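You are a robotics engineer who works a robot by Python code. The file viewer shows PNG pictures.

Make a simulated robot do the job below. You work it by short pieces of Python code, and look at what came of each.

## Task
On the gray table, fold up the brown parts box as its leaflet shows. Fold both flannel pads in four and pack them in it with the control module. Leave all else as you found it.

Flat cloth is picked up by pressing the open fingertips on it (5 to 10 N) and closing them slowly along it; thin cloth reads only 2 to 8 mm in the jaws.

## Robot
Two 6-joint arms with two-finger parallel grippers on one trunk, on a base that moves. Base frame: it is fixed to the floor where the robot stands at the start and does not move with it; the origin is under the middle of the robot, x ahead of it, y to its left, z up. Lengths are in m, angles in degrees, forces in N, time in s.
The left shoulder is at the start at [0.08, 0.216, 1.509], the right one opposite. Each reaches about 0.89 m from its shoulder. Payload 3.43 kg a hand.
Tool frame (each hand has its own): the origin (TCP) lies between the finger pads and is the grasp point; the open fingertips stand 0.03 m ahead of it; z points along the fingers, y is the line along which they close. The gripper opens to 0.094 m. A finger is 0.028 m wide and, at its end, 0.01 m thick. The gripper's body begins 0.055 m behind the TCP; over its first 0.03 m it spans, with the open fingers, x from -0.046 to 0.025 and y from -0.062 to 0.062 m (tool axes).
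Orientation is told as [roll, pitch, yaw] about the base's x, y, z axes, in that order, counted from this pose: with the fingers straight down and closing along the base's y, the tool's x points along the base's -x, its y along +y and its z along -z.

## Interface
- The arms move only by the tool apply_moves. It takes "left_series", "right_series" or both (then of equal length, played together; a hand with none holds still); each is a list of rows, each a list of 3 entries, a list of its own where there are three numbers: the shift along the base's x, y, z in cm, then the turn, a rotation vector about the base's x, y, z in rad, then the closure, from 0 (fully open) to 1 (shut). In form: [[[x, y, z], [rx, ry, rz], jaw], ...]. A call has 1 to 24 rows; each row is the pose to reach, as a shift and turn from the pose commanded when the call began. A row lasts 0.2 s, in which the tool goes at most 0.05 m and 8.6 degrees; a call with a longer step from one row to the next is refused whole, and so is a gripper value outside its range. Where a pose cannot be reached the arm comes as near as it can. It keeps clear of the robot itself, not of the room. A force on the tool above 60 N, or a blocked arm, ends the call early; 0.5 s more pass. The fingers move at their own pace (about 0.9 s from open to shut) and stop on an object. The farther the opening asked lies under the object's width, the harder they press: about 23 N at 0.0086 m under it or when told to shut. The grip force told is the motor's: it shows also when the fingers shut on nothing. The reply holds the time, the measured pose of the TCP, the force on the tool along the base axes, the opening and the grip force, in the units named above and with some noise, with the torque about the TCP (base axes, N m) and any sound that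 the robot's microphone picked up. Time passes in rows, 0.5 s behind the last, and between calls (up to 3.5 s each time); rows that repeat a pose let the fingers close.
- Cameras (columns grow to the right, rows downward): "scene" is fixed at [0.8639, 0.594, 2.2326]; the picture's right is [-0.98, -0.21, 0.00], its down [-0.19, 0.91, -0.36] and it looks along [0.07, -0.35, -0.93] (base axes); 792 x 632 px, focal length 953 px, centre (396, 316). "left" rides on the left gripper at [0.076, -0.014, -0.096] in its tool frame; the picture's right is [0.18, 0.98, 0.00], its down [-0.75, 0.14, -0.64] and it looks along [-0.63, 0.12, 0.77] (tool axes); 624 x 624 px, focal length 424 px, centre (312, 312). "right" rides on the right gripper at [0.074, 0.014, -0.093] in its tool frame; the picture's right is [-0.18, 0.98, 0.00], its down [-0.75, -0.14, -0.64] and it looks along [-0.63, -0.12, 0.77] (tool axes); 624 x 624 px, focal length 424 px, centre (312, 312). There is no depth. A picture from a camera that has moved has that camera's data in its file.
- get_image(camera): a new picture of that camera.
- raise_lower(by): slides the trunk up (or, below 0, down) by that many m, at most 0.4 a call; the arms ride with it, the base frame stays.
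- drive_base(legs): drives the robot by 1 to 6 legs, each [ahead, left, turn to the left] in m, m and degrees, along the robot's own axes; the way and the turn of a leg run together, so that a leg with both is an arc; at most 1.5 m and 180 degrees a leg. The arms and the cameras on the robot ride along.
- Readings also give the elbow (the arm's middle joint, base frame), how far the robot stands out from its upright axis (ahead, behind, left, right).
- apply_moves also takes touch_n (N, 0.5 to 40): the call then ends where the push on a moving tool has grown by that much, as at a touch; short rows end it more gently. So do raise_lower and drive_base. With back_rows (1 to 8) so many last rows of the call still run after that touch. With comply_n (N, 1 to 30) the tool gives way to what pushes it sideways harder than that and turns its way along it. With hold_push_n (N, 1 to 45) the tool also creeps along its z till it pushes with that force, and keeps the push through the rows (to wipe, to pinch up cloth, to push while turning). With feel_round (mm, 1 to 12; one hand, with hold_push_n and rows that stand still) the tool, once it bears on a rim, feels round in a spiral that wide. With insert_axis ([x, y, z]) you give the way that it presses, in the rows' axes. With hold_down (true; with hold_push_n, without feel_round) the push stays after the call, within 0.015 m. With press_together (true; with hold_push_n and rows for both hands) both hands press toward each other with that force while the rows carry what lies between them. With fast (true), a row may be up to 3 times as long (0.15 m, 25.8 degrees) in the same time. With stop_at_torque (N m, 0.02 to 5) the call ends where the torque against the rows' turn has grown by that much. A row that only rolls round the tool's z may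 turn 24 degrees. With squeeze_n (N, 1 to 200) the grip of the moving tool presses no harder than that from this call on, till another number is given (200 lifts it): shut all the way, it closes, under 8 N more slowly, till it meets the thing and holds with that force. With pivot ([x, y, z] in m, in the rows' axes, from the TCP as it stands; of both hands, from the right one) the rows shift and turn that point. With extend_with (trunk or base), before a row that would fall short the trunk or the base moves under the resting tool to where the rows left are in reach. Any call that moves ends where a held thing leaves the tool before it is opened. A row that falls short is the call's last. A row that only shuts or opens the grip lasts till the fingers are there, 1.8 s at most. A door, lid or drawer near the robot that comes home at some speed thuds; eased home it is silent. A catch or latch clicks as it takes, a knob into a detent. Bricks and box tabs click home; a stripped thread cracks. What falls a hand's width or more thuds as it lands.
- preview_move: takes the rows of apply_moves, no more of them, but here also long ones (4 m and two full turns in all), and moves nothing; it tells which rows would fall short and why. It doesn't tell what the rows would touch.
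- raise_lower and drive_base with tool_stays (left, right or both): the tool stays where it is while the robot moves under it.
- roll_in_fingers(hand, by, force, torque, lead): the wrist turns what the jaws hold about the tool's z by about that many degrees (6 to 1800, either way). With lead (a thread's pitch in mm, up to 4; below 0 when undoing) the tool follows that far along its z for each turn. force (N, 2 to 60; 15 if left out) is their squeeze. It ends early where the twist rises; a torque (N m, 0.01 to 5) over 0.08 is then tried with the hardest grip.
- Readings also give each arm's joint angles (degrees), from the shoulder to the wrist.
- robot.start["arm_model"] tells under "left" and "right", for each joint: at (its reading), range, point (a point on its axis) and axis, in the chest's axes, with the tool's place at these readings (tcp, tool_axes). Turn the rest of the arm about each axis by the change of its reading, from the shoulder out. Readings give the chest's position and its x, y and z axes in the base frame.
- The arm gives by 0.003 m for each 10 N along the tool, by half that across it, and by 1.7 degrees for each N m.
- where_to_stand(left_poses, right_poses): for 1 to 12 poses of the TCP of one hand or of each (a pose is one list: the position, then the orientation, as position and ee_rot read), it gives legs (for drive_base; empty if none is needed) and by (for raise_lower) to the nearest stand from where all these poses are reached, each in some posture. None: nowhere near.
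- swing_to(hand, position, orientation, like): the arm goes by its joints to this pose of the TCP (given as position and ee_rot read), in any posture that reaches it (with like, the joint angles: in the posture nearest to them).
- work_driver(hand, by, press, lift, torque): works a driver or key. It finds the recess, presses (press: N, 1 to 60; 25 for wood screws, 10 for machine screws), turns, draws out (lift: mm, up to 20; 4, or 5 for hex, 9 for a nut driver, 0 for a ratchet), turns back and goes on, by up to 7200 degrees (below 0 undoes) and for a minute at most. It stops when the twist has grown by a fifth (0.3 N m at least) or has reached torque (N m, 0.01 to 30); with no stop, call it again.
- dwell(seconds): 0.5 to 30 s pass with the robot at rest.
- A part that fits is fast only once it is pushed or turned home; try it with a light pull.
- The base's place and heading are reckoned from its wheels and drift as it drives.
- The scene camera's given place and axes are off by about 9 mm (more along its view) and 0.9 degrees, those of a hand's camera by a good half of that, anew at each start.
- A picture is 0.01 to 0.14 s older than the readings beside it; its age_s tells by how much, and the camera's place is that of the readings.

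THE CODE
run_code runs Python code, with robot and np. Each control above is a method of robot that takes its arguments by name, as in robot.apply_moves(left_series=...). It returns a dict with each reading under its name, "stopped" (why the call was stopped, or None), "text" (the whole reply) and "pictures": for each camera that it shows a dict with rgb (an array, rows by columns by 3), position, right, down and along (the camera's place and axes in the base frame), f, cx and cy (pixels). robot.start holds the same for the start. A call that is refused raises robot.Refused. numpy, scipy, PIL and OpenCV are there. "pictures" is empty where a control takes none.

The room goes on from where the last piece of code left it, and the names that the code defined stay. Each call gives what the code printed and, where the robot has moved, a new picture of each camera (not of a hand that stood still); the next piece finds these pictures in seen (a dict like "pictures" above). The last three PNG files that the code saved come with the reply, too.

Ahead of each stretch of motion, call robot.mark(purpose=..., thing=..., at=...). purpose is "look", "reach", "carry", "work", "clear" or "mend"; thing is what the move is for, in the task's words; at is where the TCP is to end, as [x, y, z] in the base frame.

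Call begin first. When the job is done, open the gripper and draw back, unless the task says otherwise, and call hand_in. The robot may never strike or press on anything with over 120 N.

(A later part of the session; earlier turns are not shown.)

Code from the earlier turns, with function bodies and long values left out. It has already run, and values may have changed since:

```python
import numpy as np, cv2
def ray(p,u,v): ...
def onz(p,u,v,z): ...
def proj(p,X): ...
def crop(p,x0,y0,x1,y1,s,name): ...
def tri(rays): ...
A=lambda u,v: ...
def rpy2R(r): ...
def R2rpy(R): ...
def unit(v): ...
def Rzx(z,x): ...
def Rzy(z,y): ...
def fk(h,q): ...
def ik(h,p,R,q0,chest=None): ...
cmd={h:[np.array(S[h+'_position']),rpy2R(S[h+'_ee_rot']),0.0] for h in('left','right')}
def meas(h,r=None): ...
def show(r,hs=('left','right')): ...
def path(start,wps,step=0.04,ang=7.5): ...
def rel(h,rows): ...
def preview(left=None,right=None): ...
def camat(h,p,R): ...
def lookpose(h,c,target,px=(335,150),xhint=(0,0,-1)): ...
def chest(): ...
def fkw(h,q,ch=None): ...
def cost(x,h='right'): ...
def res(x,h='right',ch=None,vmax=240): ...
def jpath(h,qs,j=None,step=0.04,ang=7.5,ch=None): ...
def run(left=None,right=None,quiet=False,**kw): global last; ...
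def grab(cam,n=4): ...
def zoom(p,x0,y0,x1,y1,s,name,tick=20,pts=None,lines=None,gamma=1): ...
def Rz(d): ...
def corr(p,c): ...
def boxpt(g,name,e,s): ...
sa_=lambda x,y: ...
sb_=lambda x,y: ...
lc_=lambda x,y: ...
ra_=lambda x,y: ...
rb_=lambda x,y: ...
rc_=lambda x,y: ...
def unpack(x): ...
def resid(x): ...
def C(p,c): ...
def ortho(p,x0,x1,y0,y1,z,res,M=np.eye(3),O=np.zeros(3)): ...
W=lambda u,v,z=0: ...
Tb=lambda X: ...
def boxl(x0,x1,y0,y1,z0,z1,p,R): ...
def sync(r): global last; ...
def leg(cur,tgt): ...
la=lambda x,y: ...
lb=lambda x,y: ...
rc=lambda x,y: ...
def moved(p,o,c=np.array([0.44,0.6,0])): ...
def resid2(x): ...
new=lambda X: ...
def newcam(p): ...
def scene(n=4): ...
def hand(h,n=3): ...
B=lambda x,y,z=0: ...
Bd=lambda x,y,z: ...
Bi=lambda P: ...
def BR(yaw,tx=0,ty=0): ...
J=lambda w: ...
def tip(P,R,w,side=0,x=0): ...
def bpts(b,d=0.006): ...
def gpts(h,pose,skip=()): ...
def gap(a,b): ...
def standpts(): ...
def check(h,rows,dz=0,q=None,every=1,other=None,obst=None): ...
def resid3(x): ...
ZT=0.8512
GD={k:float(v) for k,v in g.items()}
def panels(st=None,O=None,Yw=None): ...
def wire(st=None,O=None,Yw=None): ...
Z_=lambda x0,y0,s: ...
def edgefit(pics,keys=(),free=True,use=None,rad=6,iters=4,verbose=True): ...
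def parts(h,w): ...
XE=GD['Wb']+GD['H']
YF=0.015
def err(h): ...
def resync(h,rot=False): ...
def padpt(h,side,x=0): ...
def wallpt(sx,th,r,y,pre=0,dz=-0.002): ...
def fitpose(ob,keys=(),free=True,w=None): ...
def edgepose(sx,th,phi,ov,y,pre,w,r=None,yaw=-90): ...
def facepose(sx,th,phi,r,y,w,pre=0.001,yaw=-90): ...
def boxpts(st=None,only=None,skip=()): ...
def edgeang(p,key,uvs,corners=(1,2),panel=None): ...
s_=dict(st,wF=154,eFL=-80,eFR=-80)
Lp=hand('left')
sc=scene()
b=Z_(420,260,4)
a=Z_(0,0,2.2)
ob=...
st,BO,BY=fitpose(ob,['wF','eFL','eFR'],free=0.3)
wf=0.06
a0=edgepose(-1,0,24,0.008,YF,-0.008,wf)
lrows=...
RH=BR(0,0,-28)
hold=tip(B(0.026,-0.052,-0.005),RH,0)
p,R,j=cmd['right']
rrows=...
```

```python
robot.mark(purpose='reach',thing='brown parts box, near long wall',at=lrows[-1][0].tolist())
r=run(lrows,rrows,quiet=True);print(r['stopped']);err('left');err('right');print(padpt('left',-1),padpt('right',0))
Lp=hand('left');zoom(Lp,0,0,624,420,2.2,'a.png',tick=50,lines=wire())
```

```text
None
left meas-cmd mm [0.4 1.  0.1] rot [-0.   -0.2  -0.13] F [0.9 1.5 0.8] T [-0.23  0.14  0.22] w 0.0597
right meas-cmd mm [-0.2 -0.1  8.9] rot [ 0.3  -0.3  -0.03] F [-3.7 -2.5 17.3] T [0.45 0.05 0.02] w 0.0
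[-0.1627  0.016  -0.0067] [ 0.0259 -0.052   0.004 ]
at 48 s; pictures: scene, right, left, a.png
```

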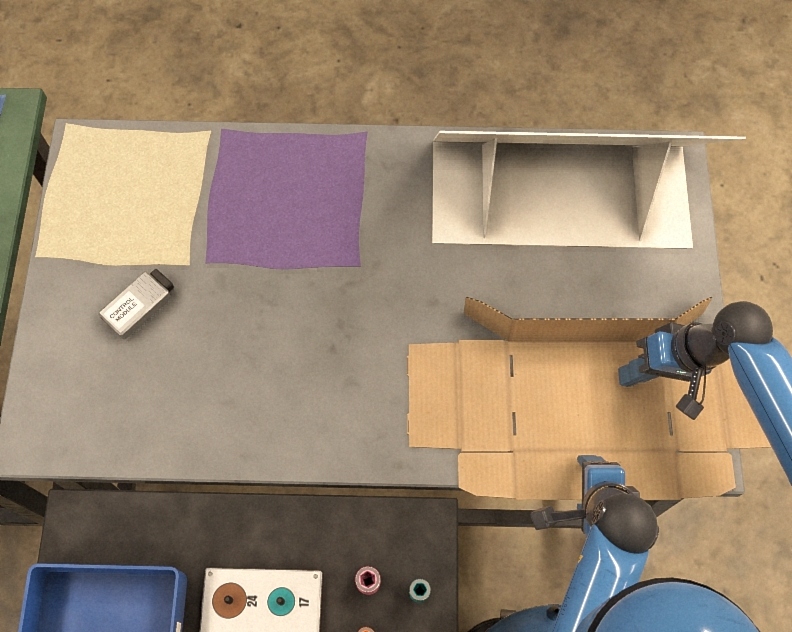

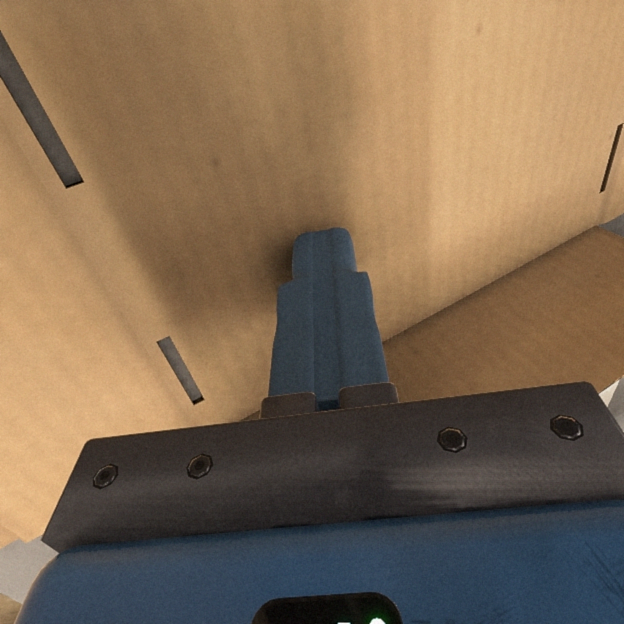

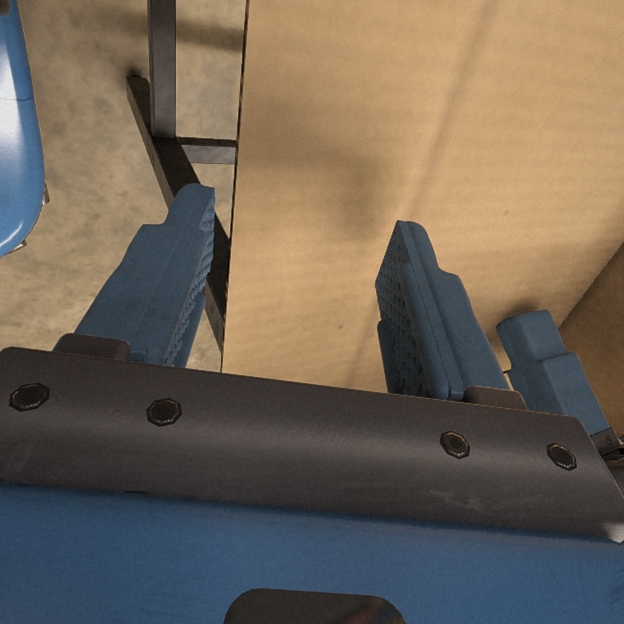

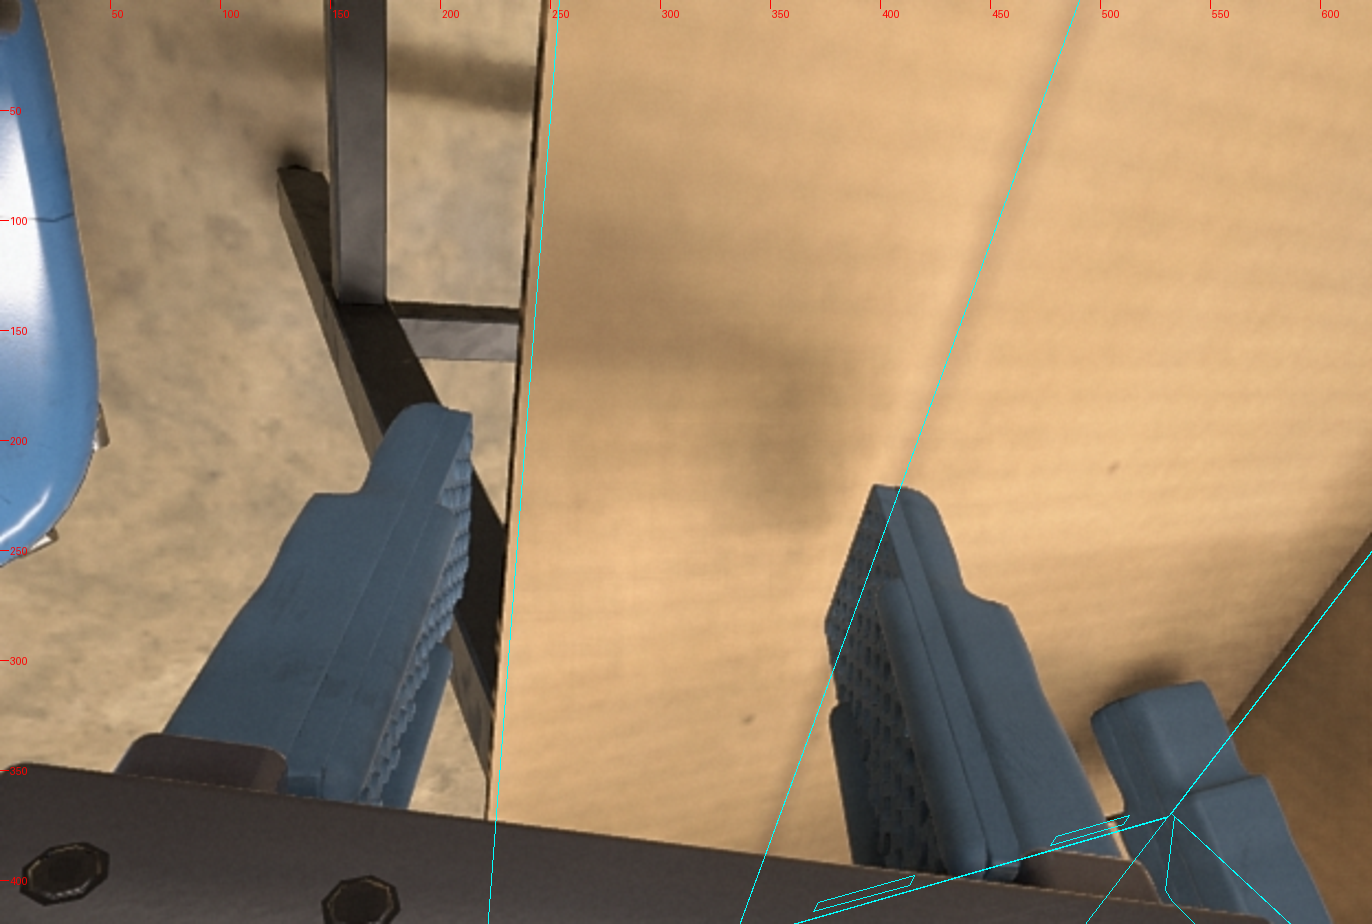

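```python
lrows=[edgepose(-1,0,24,.008,YF,0.0,wf),edgepose(-1,2,24,.008,YF,0.0015,wf)]
for th,phi in((7,24),(15,24),(25,23),(36,21),(48,19),(60,16),(72,13)): lrows.append(edgepose(-1,th,phi,0.008+th*0.00004,YF,0.002,wf))
for th,phi in((84,11),(96,9),(108,8),(119,7),(128,6),(135,6),(140,6)): lrows.append(facepose(-1,th,phi,0.058,YF,wf))
check('left',lrows,every=4,other=tuple(cmd['right']))
robot.mark(purpose='work',thing='brown parts box, near long wall',at=lrows[-1][0].tolist())
r=run(lrows,quiet=True);print(r['stopped']);err('left');err('right');print(padpt('left',-1))
sc=scene();zoom(sc,420,280,780,500,3.8,'a.png',tick=50)
```

```text
0 [-0.1402  0.015   0.0328] q[-20. -24. 120. -10. -74. -66.] e0.000 stand0.361 other(0.079, 'body', 'cam')
4 [-0.1306  0.015   0.0614] q[-19. -22. 124.  -8. -81. -68.] e0.000 stand0.355 other(0.076, 'body', 'cam')
8 [-0.083   0.015   0.0929] q[ -13.   -8.  120.   -4. -100.  -75.] e0.000 stand0.317 other(0.06, 'F+', 'body')
12 [-0.033   0.015   0.0847] q[ -10.    3.  108.   -2. -104.  -78.] e0.000 stand0.271 other(0.046, 'blk', 'body')
15 [-0.0163  0.015   0.0705] q[  -9.    5.  103.   -1. -102.  -78.] e0.000 stand0.253 other(0.033, 'blk', 'body')
None
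left meas-cmd mm [-0.3  0.2  3.1] rot [-0.1   0.2  -0.13] F [-1.6 -0.3  5.5] T [-0.44  0.31 -0.04] w 0.0604
right meas-cmd mm [ 1.9 -0.3  9.2] rot [ 0.4  -0.7  -0.33] F [ 2.1 -0.9 15.4] T [ 0.51 -0.12 -0.23] w 0.0
[-0.0437  0.0152  0.0407]
at 52 s; pictures: scene, left, a.png
```

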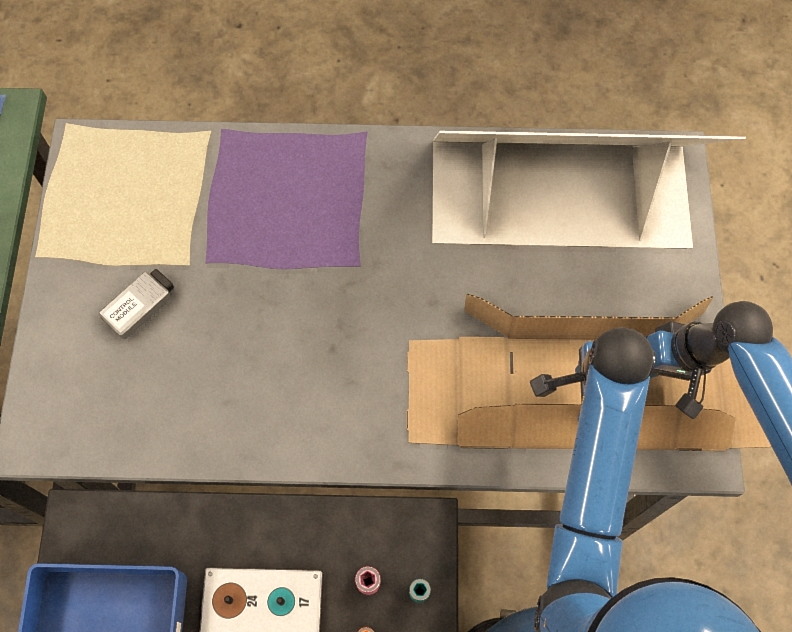

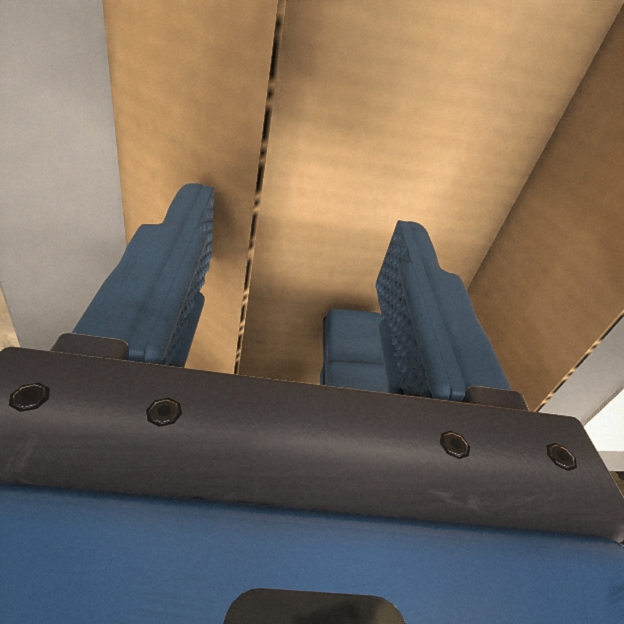

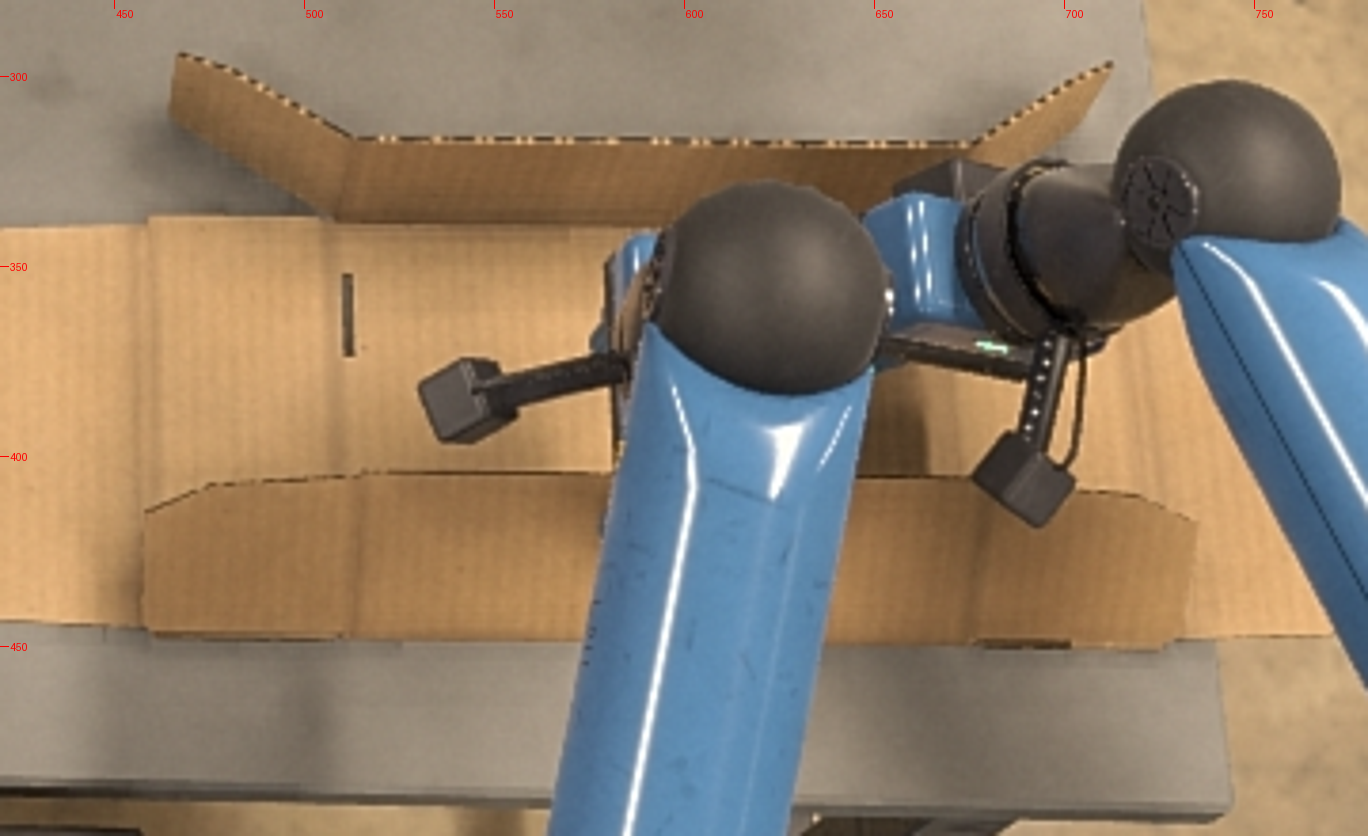

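```python
Lp=hand('left');b=Z_(420,280,3.8);st['wN']=138
ob=[(Lp,'wN',(1,2),(282,0)),(Lp,'wN',(1,2),(258,200)),(Lp,'wN',(1,2),(238,372)),(sc,'slot11',None,b(348,314)),(sc,'wF',2,b(353,139)),(sc,'wF',1,b(975,146)),(sc,'oL',2,b(149,216)),(sc,'wN',2,b(360,473)),(sc,'oR',1,b(1185,641))]
st,BO,BY=fitpose(ob,['wN','wF'],free=0.3)
print(padpt('left',-1))
lrows=[facepose(-1,th,6,0.055,YF,wf,0.002) for th in(143,146,149,152,155)]
r=run(lrows,quiet=True,touch_n=6);print(r['stopped']);err('left');print(padpt('left',-1))
sc=scene();zoom(sc,420,280,780,500,3.8,'a.png',tick=50)
```

```text
res [ 0.3 -0.4 -0.3  0.9  0.2  1.2  0.6 -0.1 -0.6  0.3  0.1  1.3  1.2 -3.8  0.6] move [ 0.0047 -0.0015  0.    ] -0.35 {'wN': 137.5, 'wF': 86.0}
[-0.0485  0.0164  0.0407]
stopped in row 2 (left hand): the force on the tool changed by as much as was asked; the commanded pose now lies on the row's line, as far along as the tool got
left meas-cmd mm [0. 0. 0.] rot [0. 0. 0.] F [-0.   0.3  6.2] T [0.02 0.39 0.12] w 0.06
[-0.0446  0.0162  0.0398]
at 53 s; pictures: scene, left, a.png
```

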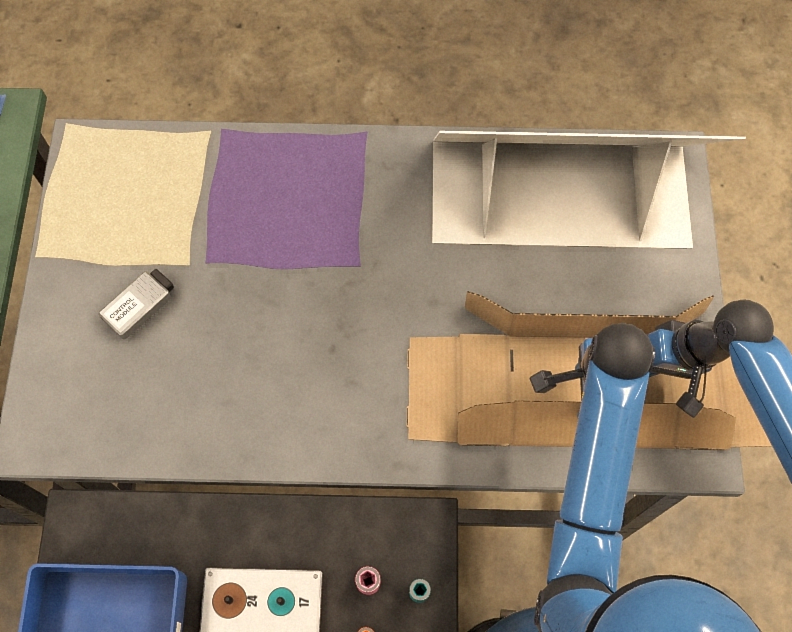

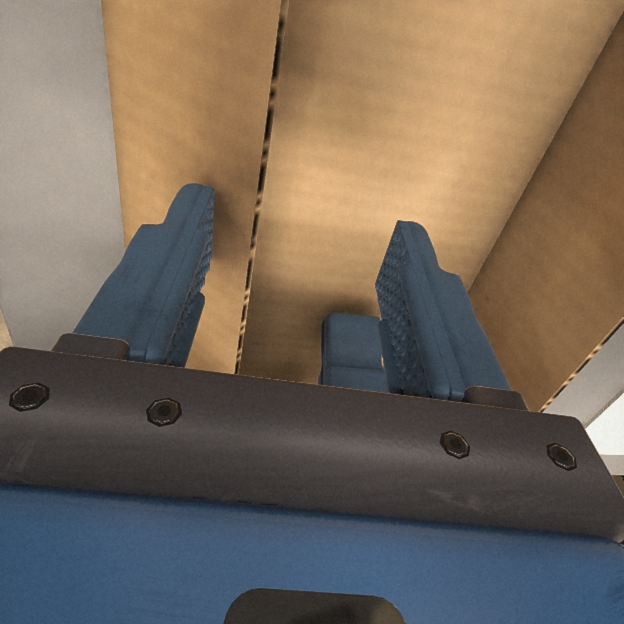

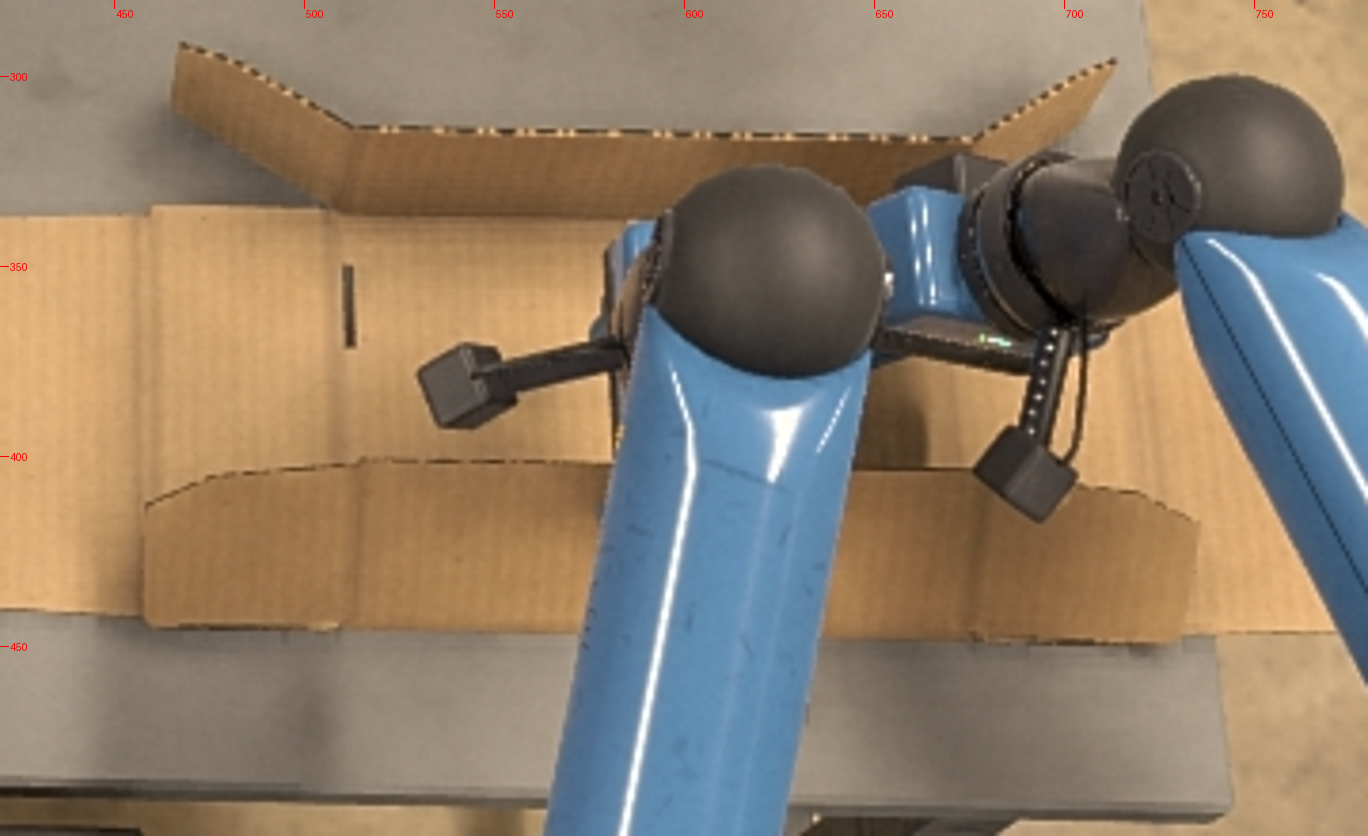

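```python
for t in(1,5,10):
    r=robot.dwell(seconds=t);last=r;print(r['t'],r['left_force'],r['left_ft_torque'],r['left_position'],r['left_ee_rot'],[l for l in r['text'].split('\n') if 'mean' in l])
```

```text
53.8 [0.0, 1.8, 5.8] [0.28, 0.05, 0.02] [0.6861, 0.1575, 0.9238] [5.8, 0.0, -166.5] ['left_mean force: [0.64, 1.44, 5.87]', 'right_mean force: [-2.3, 0.32, 3.8]']
58.8 [0.0, 1.7, 6.0] [0.28, 0.04, 0.02] [0.6861, 0.1575, 0.9238] [5.8, 0.0, -166.5] ['left_mean force: [0.1, 1.73, 5.96]', 'right_mean force: [-2.19, 0.36, 4.04]']
68.8 [0.1, 1.7, 6.0] [0.28, 0.06, 0.02] [0.6861, 0.1575, 0.9238] [5.8, 0.0, -166.5] ['left_mean force: [0.08, 1.72, 6.04]', 'right_mean force: [-2.12, 0.35, 4.06]']
at 69 s; pictures: scene
```

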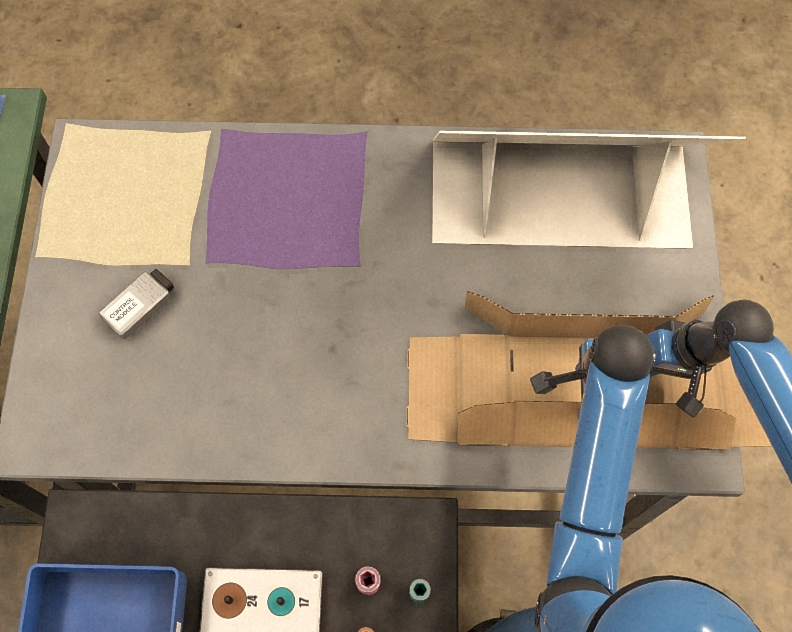

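```python
def run(left=None,right=None,quiet=True,**kw):
    global last
    n=max(len(left or []),len(right or []))
    if left and len(left)<n: left=left+[left[-1]]*(n-len(left))
    if right and len(right)<n: right=right+[right[-1]]*(n-len(right))
    for i in range(0,n,24):
        k=dict(kw);hs=[]
        for h,rs in(('left',left),('right',right)):
            if rs: k[h+'_series']=rel(h,rs[i:i+24]);hs.append((h,rs[i:i+24]))
        r=robot.apply_moves(**k);last=r
        for h,rs in hs:
            if 'hold_push_n' in kw or 'comply_n' in kw: cmd[h]=[meas(h)[0],rs[-1][1],rs[-1][2]]
            else: cmd[h]=list(rs[-1])
        if r['stopped']:
            for h in('left','right'): cmd[h][0],cmd[h][1]=meas(h)
            print('STOPPED',r['stopped']);break
        ex=[l for l in r['text'].split('\n') if not l.startswith(('left_','right_','t:','trunk travel','robot x','stands out','chest','left joints','right joints'))]
        if ex: print('  ',ex)
    if not quiet: show(r,[h for h,_ in hs])
    return r
resync('right');cmd['right'][0]=cmd['right'][0]+[0,0,-0.0015];resync('left');cmd['left'][0]=cmd['left'][0]+[0,0,-0.002]
BO=B(0.0035,0);BY-=0.3
p,R,j=cmd['right'];hold=(p+[0,0,-0.006],R,j)
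p,R,j=cmd['left'];lrows=[(p,R,j)]+path(cmd['left'],[(p+Bd(0.004,0,-0.013),R,j,4)])
r=run(lrows,[hold]);err('left');err('right');print(padpt('left',-1))
sc=scene();Lp=hand('left');zoom(sc,420,280,780,500,3.8,'a.png',tick=50)
```

```text
left meas-cmd mm [-0.7 -0.5  7.3] rot [ 0.  -0.3 -0.2] F [-0.5  1.9 19. ] T [-0.04  0.64  0.04] w 0.0598
right meas-cmd mm [-0.1 -0.2  6.5] rot [ 0.71 -1.39 -0.42] F [-0.7 -1.6 12.5] T [ 0.36 -0.03 -0.1 ] w 0.0
[-0.0451  0.0152  0.0321]
at 71 s; pictures: scene, left, a.png
```

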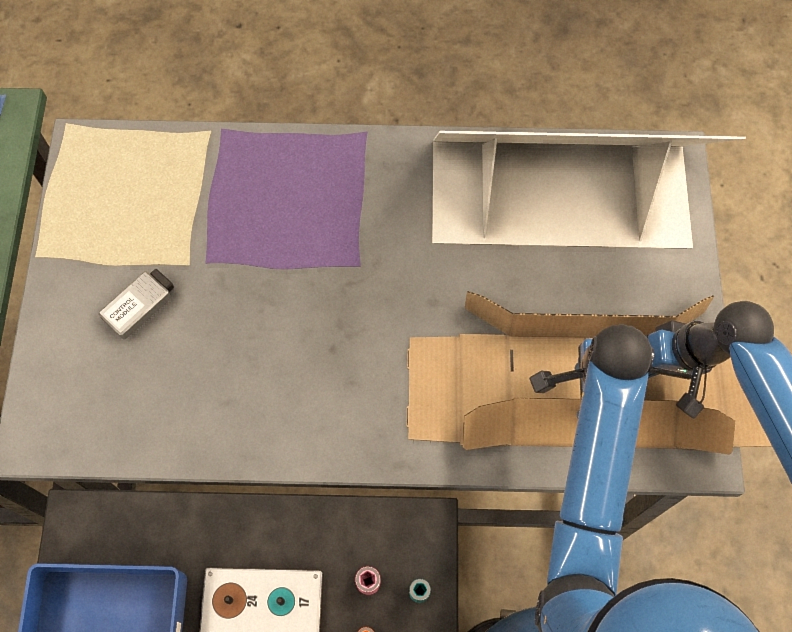

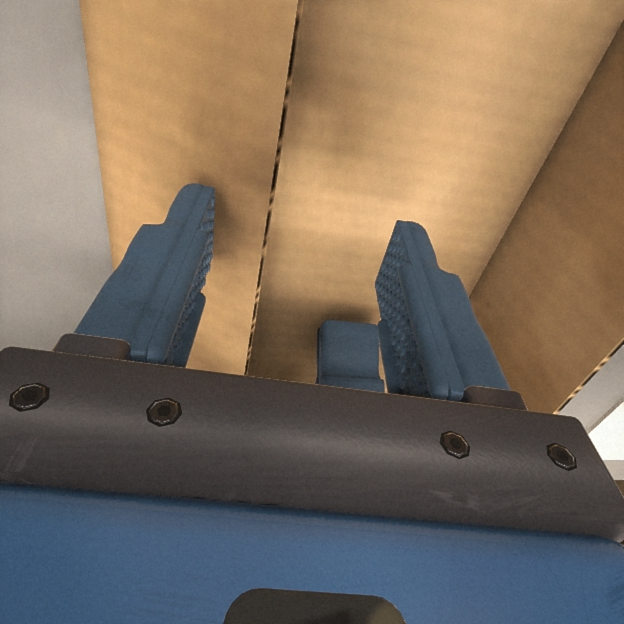

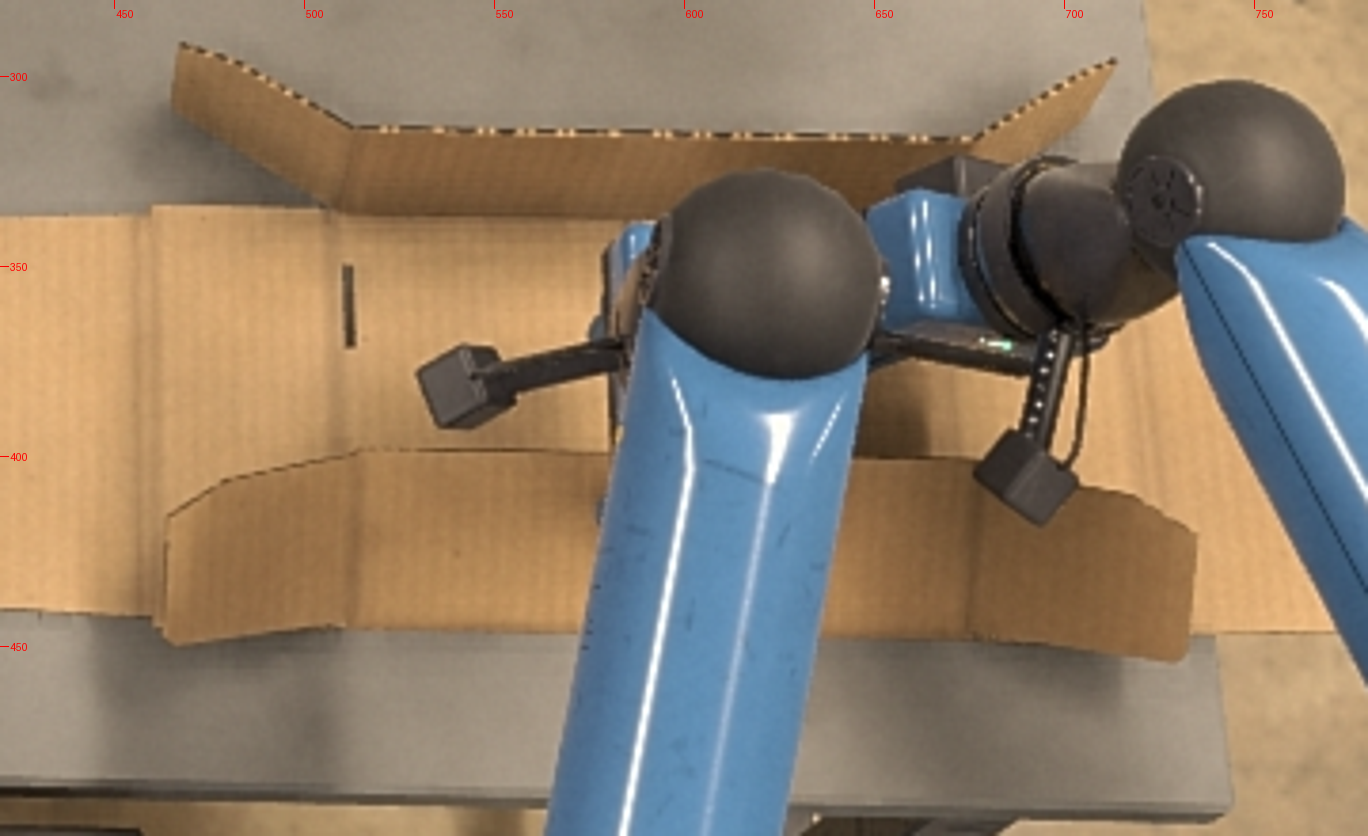

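```python
st['wN']=149;edgeang(Lp,'wN',[(299,0),(273,200),(247,374)])
def sideof(R,d): return 1 if R[:,1]@Bd(*d)>0 else -1
def earpose(sx,sy,e,w,yaw,Xh,r=0.058,z=0.04,lean=0,back=0.0):
    "inner finger of the fork against the ear's outer face at ear angle e; Xh is the wall's distance from the middle at the contact height"
    R=BR(yaw,0,sy*lean);t=np.radians(e);s_=np.clip((e-60)/60,0,1)
    n=r*np.sin(t)-0.011*(1-s_)-back*np.cos(t);l=r*np.cos(t)+0.013*np.clip(e/25,-1,1)+back*np.sin(t)
    return tip(B(sx*(Xh-n),sy*(GD['Lw']+l),z),R,w,sideof(R,(-sx,0,0)))
lrows=[facepose(-1,th,6,0.056,YF,wf,0) for th in(140,125,108,91,76)]
e0=earpose(-1,1,-18,0.012,-90,0.105)
lrows+=path(lrows[-1],[tip(B(-0.118,0.035,0.076),BR(-90,-3),wf,-1)+(1,),tip(B(-0.135,0.075,0.092),BR(-90),0.045,-1)+(1,),(e0[0]+Bd(0,-0.022,0.048),e0[1],J(0.025)),(e0[0]+Bd(0,-0.004,0.028),e0[1],J(0.015)),e0])
check('left',lrows,other=tuple(cmd['right']),obst=boxpts(dict(st,wN=76)))
preview(lrows)
```

```text
res [-0.3  1.1 -1. ] move [-0.  0.  0.] -0.0 {'wN': 148.6}
0 [-0.0185  0.015   0.07  ] q[  -9.    6.  101.   -1. -102.  -79.] e0.000 stand0.247 other(0.03, 'blk', 'body') box(0.034, 'f-', 'floor')
1 [-0.0293  0.015   0.0798] q[ -10.    5.  105.   -1. -104.  -79.] e0.000 stand0.259 other(0.038, 'blk', 'body') box(0.03, 'F-', 'wN')
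2 [-0.0441  0.015   0.0872] q[ -10.    3.  108.   -1. -106.  -78.] e0.000 stand0.274 other(0.045, 'F+', 'body') box(0.017, 'F-', 'wN')
3 [-0.0604  0.015   0.09  ] q[ -11.    1.  112.   -1. -107.  -78.] e0.000 stand0.289 other(0.047, 'F+', 'body') box(0.004, 'f-', 'wN')
4 [-0.075   0.015   0.0883] q[ -11.   -1.  114.   -1. -107.  -77.] e0.000 stand0.302 other(0.053, 'F+', 'body') box(0.001, 'f-', 'wN')
5 [-0.0896  0.035   0.1075] q[  -8.   -2.  118.   -1. -113.  -80.] e0.000 stand0.327 other(0.077, 'F+', 'body') box(0.014, 'f-', 'wN')
6 [-0.1011  0.055   0.1148] q[  -5.   -3.  120.   -0. -115.  -83.] e0.004 stand0.337 other(0.103, 'F+', 'body') box(0.025, 'f-', 'wN')
7 [-0.1125  0.075   0.122 ] q[  -1.   -5.  123.    0. -115.  -87.] e0.012 stand0.345 other(0.127, 'blk', 'cam') box(0.026, 'f+', 'wN')
8 [-0.1262  0.1095  0.12  ] q[   5.   -8.  125.    0. -115.  -93.] e0.011 stand0.359 other(0.159, 'blk', 'cam') box(0.02, 'f+', 'wN')
9 [-0.1399  0.1439  0.118 ] q[  12.   -9.  126.   -0. -115. -100.] e0.010 stand0.374 other(0.192, 'blk', 'cam') box(0.024, 'f+', 'wN')
10 [-0.1399  0.1619  0.098 ] q[  16.   -8.  122.   -0. -115. -104.] e0.000 stand0.368 other(0.203, 'blk', 'cam') box(0.018, 'f+', 'eNL')
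11 [-0.1399  0.1659  0.07  ] q[  17.   -9.  118.   -0. -109. -104.] e0.000 stand0.361 other(0.203, 'blk', 'cam') box(0.014, 'F+', 'eNL')
left hand would fall short: row 8, 9, 10 (row 8: joint 5 at its end (1 is at the shoulder); short by 0.023 m and 2.0 degrees; another posture of the arm reaches the last pose; with extend_with the robot looks for a place from which the rows are in reach)
at 71 s; pictures: scene
```

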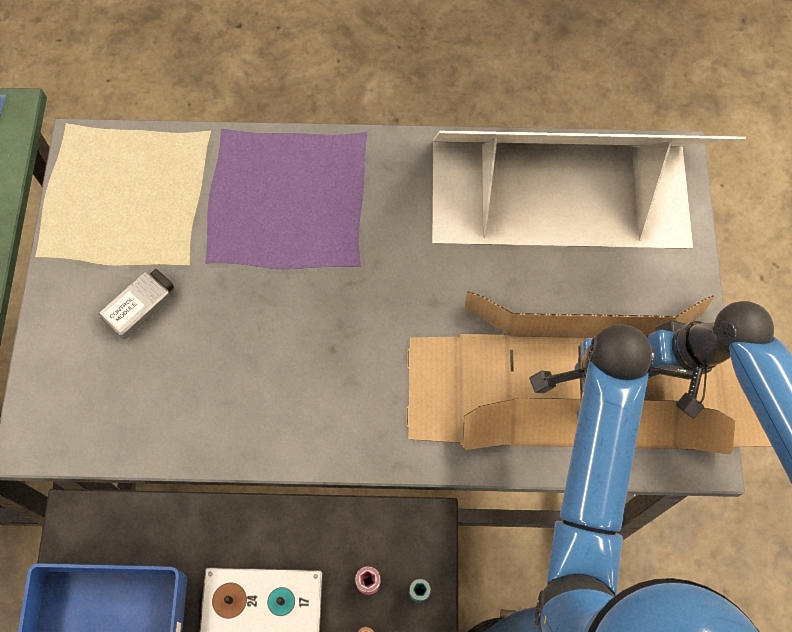

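```python
def earpose(sx,sy,e,w,yaw,Xh,r=0.058,z=0.04,tx=0,ty=0,back=0.0):
    R=BR(yaw,tx,ty);t=np.radians(e);s_=np.clip((e-60)/60,0,1)
    n=r*np.sin(t)-0.011*(1-s_)-back*np.cos(t);l=r*np.cos(t)+0.013*np.clip(e/25,-1,1)+back*np.sin(t)
    return tip(B(sx*(Xh-n),sy*(GD['Lw']+l),z),R,w,sideof(R,(-sx,0,0)))
lrows=[facepose(-1,th,6,0.056,YF,wf,0) for th in(140,125,108,91,75)]
e0=earpose(-1,1,-18,0.012,-90,0.103,z=0.088,tx=-9)
lrows+=path(lrows[-1],[tip(B(-0.118,0.035,0.076),BR(-90,-7),wf,-1)+(1,),tip(B(-0.135,0.075,0.088),BR(-90,-9),0.04,-1)+(1,),e0+(3,)])
preview(lrows)
robot.mark(purpose='reach',thing='brown parts box, near left ear',at=lrows[-1][0].tolist())
r=run(lrows);err('left');err('right')
sc=scene();Lp=hand('left');st.update(wN=76,eNL=-3,eNR=-3)
zoom(sc,400,270,780,500,3.6,'a.png',tick=50,lines=wire());zoom(Lp,0,0,624,420,2.2,'b.png',tick=50,lines=wire())
```

```text
every row is in reach
left meas-cmd mm [-0.8  0.1  0. ] rot [-0.   -0.9  -0.18] F [ 0.6 -1.   0.8] T [ 0.09 -0.08  0.07] w 0.0125
right meas-cmd mm [-0.  -0.1  6.4] rot [ 0.71 -1.09 -0.32] F [-2.8 -1.3 13.6] T [ 0.38  0.02 -0.09] w 0.0
at 74 s; pictures: scene, left, a.png, b.png
```

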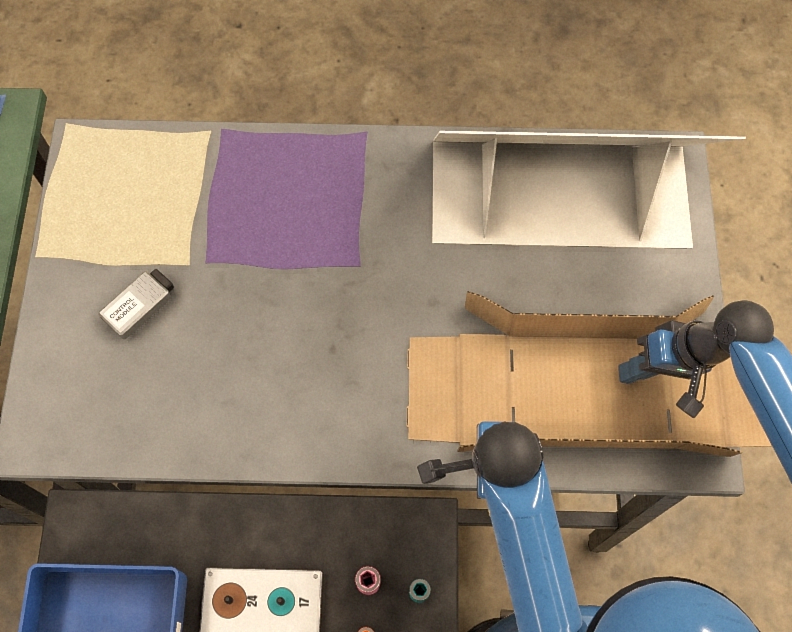

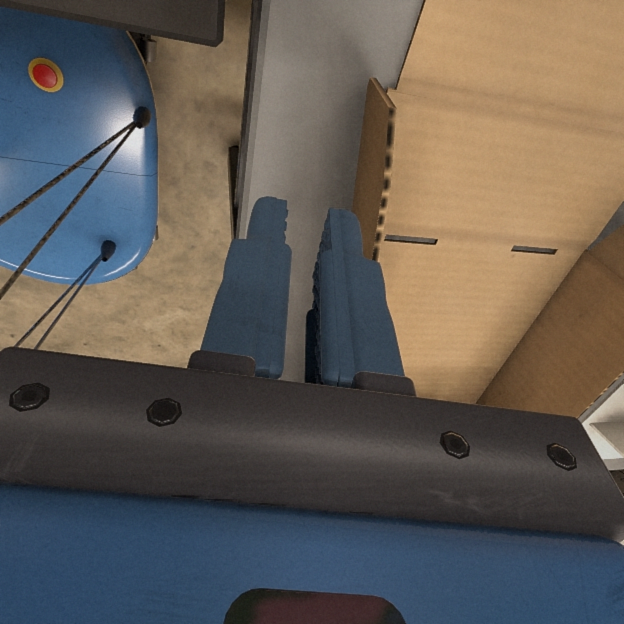

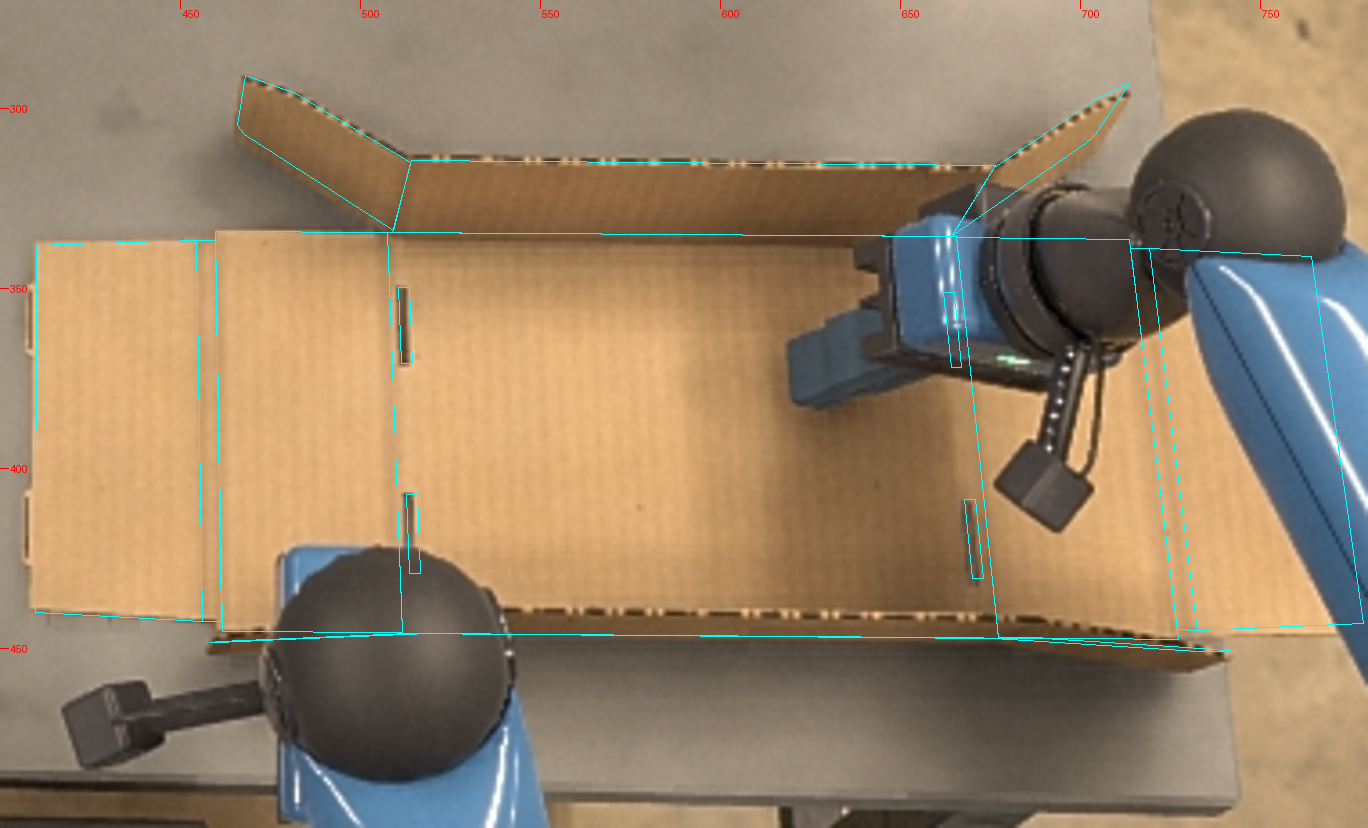

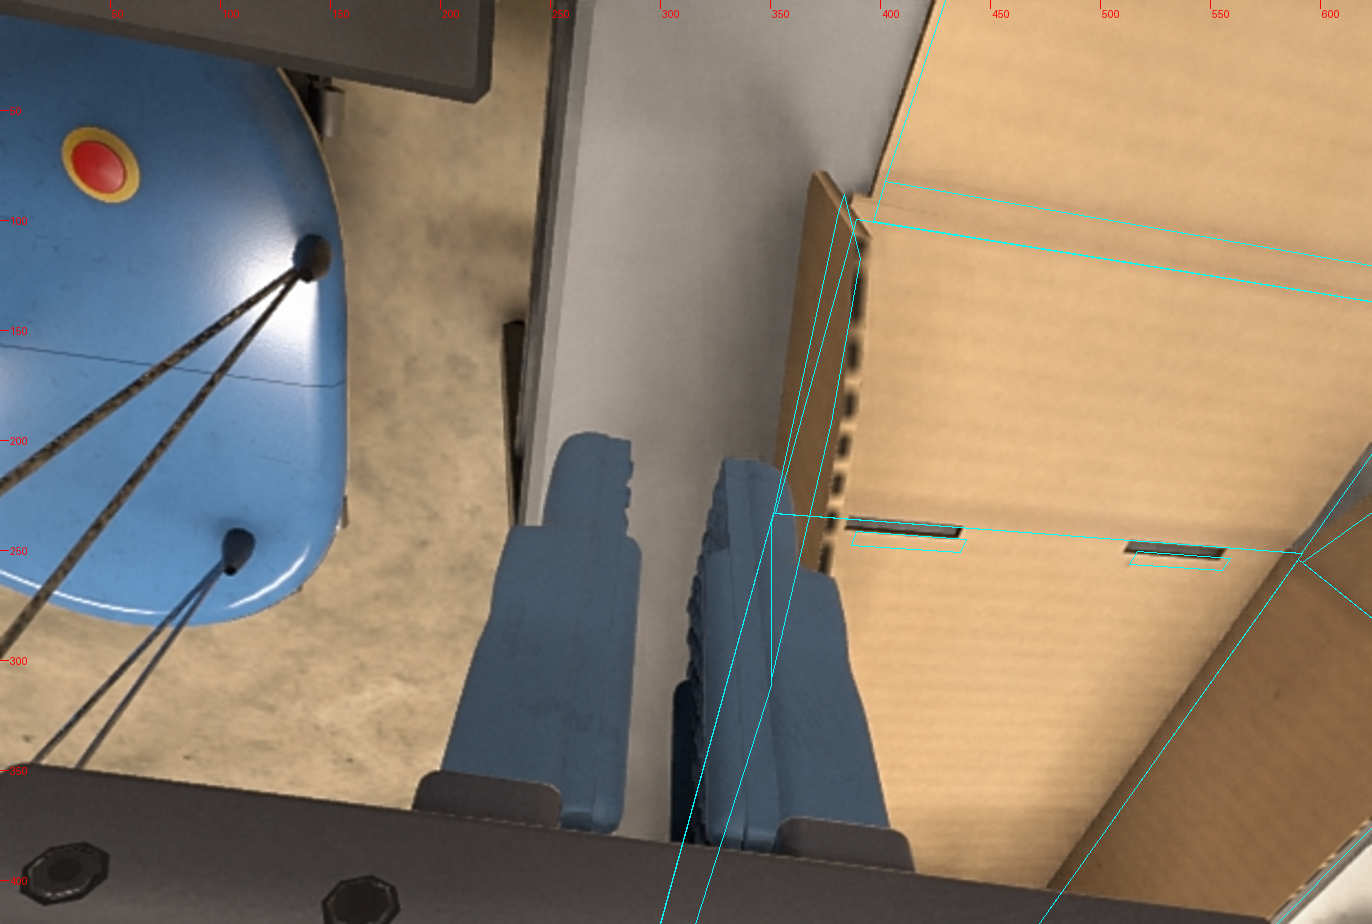

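```python
b=Z_(400,270,3.6);a=Z_(0,0,2.2);st['wN']=83
ob=[(sc,'slot11',None,b(404,326)),(sc,'slot-1-1',None,b(971,540)),(sc,'wF',2,b(408,159)),(sc,'wF',1,b(996,167)),(sc,'oL',2,b(216,231)),(sc,'iL',2,b(35,241)),(sc,'iL',1,b(30,609)),(sc,'wN',(1,2),b(560,608)),(sc,'wN',(1,2),b(980,614)),(sc,'eNR',3,b(1229,654)),(sc,'eFR',3,b(1130,92)),(sc,'eFL',3,b(244,76))]
st,BO,BY=fitpose(ob,['wN','wF','eNR','eFR','eFL'],free=0.2);st['eNL']=st['eNR']
print(Bi(onz(Lp,*a(904,528),ZT+.002)),Bi(onz(Lp,*a(1175,550),ZT+.002)))
BO=B(-0.001,0.0015)
def earstroke(sx,sy,yaw,e0,Xh=0.093,tx0=0,ty=0,peak=160):
    rows=[]
    es=list(np.arange(e0+10,100,18))+[104,118]
    for e in es:
        w=float(np.clip(0.058*np.sin(np.radians(min(e+25,90)))+0.022,0.02,0.082))
        rows.append(earpose(sx,sy,e,w,yaw,Xh,tx=tx0*np.clip(1-e/90,0,1),ty=ty))
    for e in(131,143,153,peak):
        n=0.058*np.sin(np.radians(e));rows.append(earpose(sx,sy,e,n+0.0035+0.012*(peak-e)/30,yaw,0.0885+0.003*(peak-e)/30,ty=ty))
    return rows
lrows=path(cmd['left'],[earpose(-1,1,-20,0.015,-90,0.096,tx=-5)+(2,)])+earstroke(-1,1,-90,-8,tx0=-4)
for p,R,j in lrows: w=0.094*(1-j);print(Bi(p+R@[0,w/2,.03]),Bi(p+R@[0,-w/2,.03])[0].round(4),round(w,3))
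preview(lrows)
```

```text
res [-0.3 -0.4 -0.2  0.7  0.5 -0.1 -0.4  0.2 -0.7 -0.4 -0.1  0.4  0.1 -0.1 -0.1  0.1  1.2  0.1  0.4 -0.3 -0.4 -0.3] move [-0.0006  0.0013  0.    ] -0.43 {'wN': 84.7, 'wF': 85.6, 'eNR': -8.0, 'eFR': -34.2, 'eFL': -35.1}
[-0.0495  0.1191  0.002 ] [0.0412 0.1192 0.002 ]
[-0.1292  0.1631  0.064 ] -0.1426 0.013
[-0.1268  0.1642  0.04  ] -0.1418 0.015
[-0.102   0.1791  0.04  ] -0.1502 0.048
[-0.0842  0.185   0.04  ] -0.1471 0.063
[-0.0683  0.1788  0.04  ] -0.1419 0.074
[-0.0559  0.1655  0.04  ] -0.1352 0.079
[-0.0457  0.1491  0.04  ] -0.1257 0.08
[-0.0402  0.1311  0.04  ] -0.1202 0.08
[-0.0397  0.1191  0.04  ] -0.1197 0.08
[-0.0422  0.1059  0.04  ] -0.1222 0.08
[-0.0476  0.0951  0.04  ] -0.1065 0.059
[-0.0553  0.0868  0.04  ] -0.1005 0.045
[-0.0629  0.0814  0.04  ] -0.0955 0.033
[-0.0687  0.0786  0.04  ] -0.092 0.023
every row is in reach
at 74 s; pictures: scene
```

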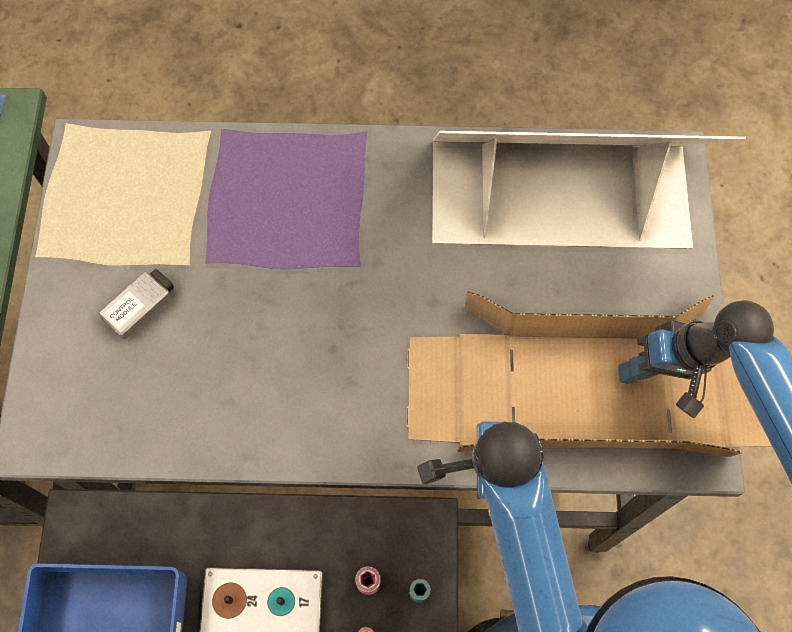

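```python
def earstroke(sx,sy,yaw,e0,Xh=0.093,tx0=0,ty=0,peak=153):
    rows=[]
    es=list(np.linspace(e0+8,88,int((88-e0-8)/17)+1))+[104,118]
    for e in es:
        w=float(np.clip(0.058*np.sin(np.radians(np.clip(e+25,0,90)))+0.022,0.02,0.082))
        rows.append(earpose(sx,sy,e,w,yaw,Xh,tx=tx0*np.clip(1-e/90,0,1),ty=ty))
    for e in(131,142,peak-3,peak):
        n=0.058*np.sin(np.radians(e));rows.append(earpose(sx,sy,e,n+0.0035+0.012*(peak-e)/25,yaw,0.0885+0.003*(peak-e)/25,ty=ty))
    return rows
lrows=path(cmd['left'],[earpose(-1,1,-20,0.015,-90,0.096,tx=-5)+(2,)])+earstroke(-1,1,-90,-8,tx0=-4)
robot.mark(purpose='work',thing='brown parts box, near left ear',at=lrows[-1][0].tolist())
r=run(lrows);err('left');err('right');print(r['left_gripper_force'])
```

```text
left meas-cmd mm [-1.3 -0.3 -0.1] rot [ 0.1  -0.8  -0.15] F [0.3 0.8 1.6] T [ 0.07 -0.03  0.  ] w 0.0299
right meas-cmd mm [ 0.3 -0.1  6.3] rot [ 0.72 -1.09 -0.42] F [-2.6 -1.6 13.9] T [ 0.37  0.04 -0.1 ] w 0.0
0.7
at 77 s; pictures: scene, left
```

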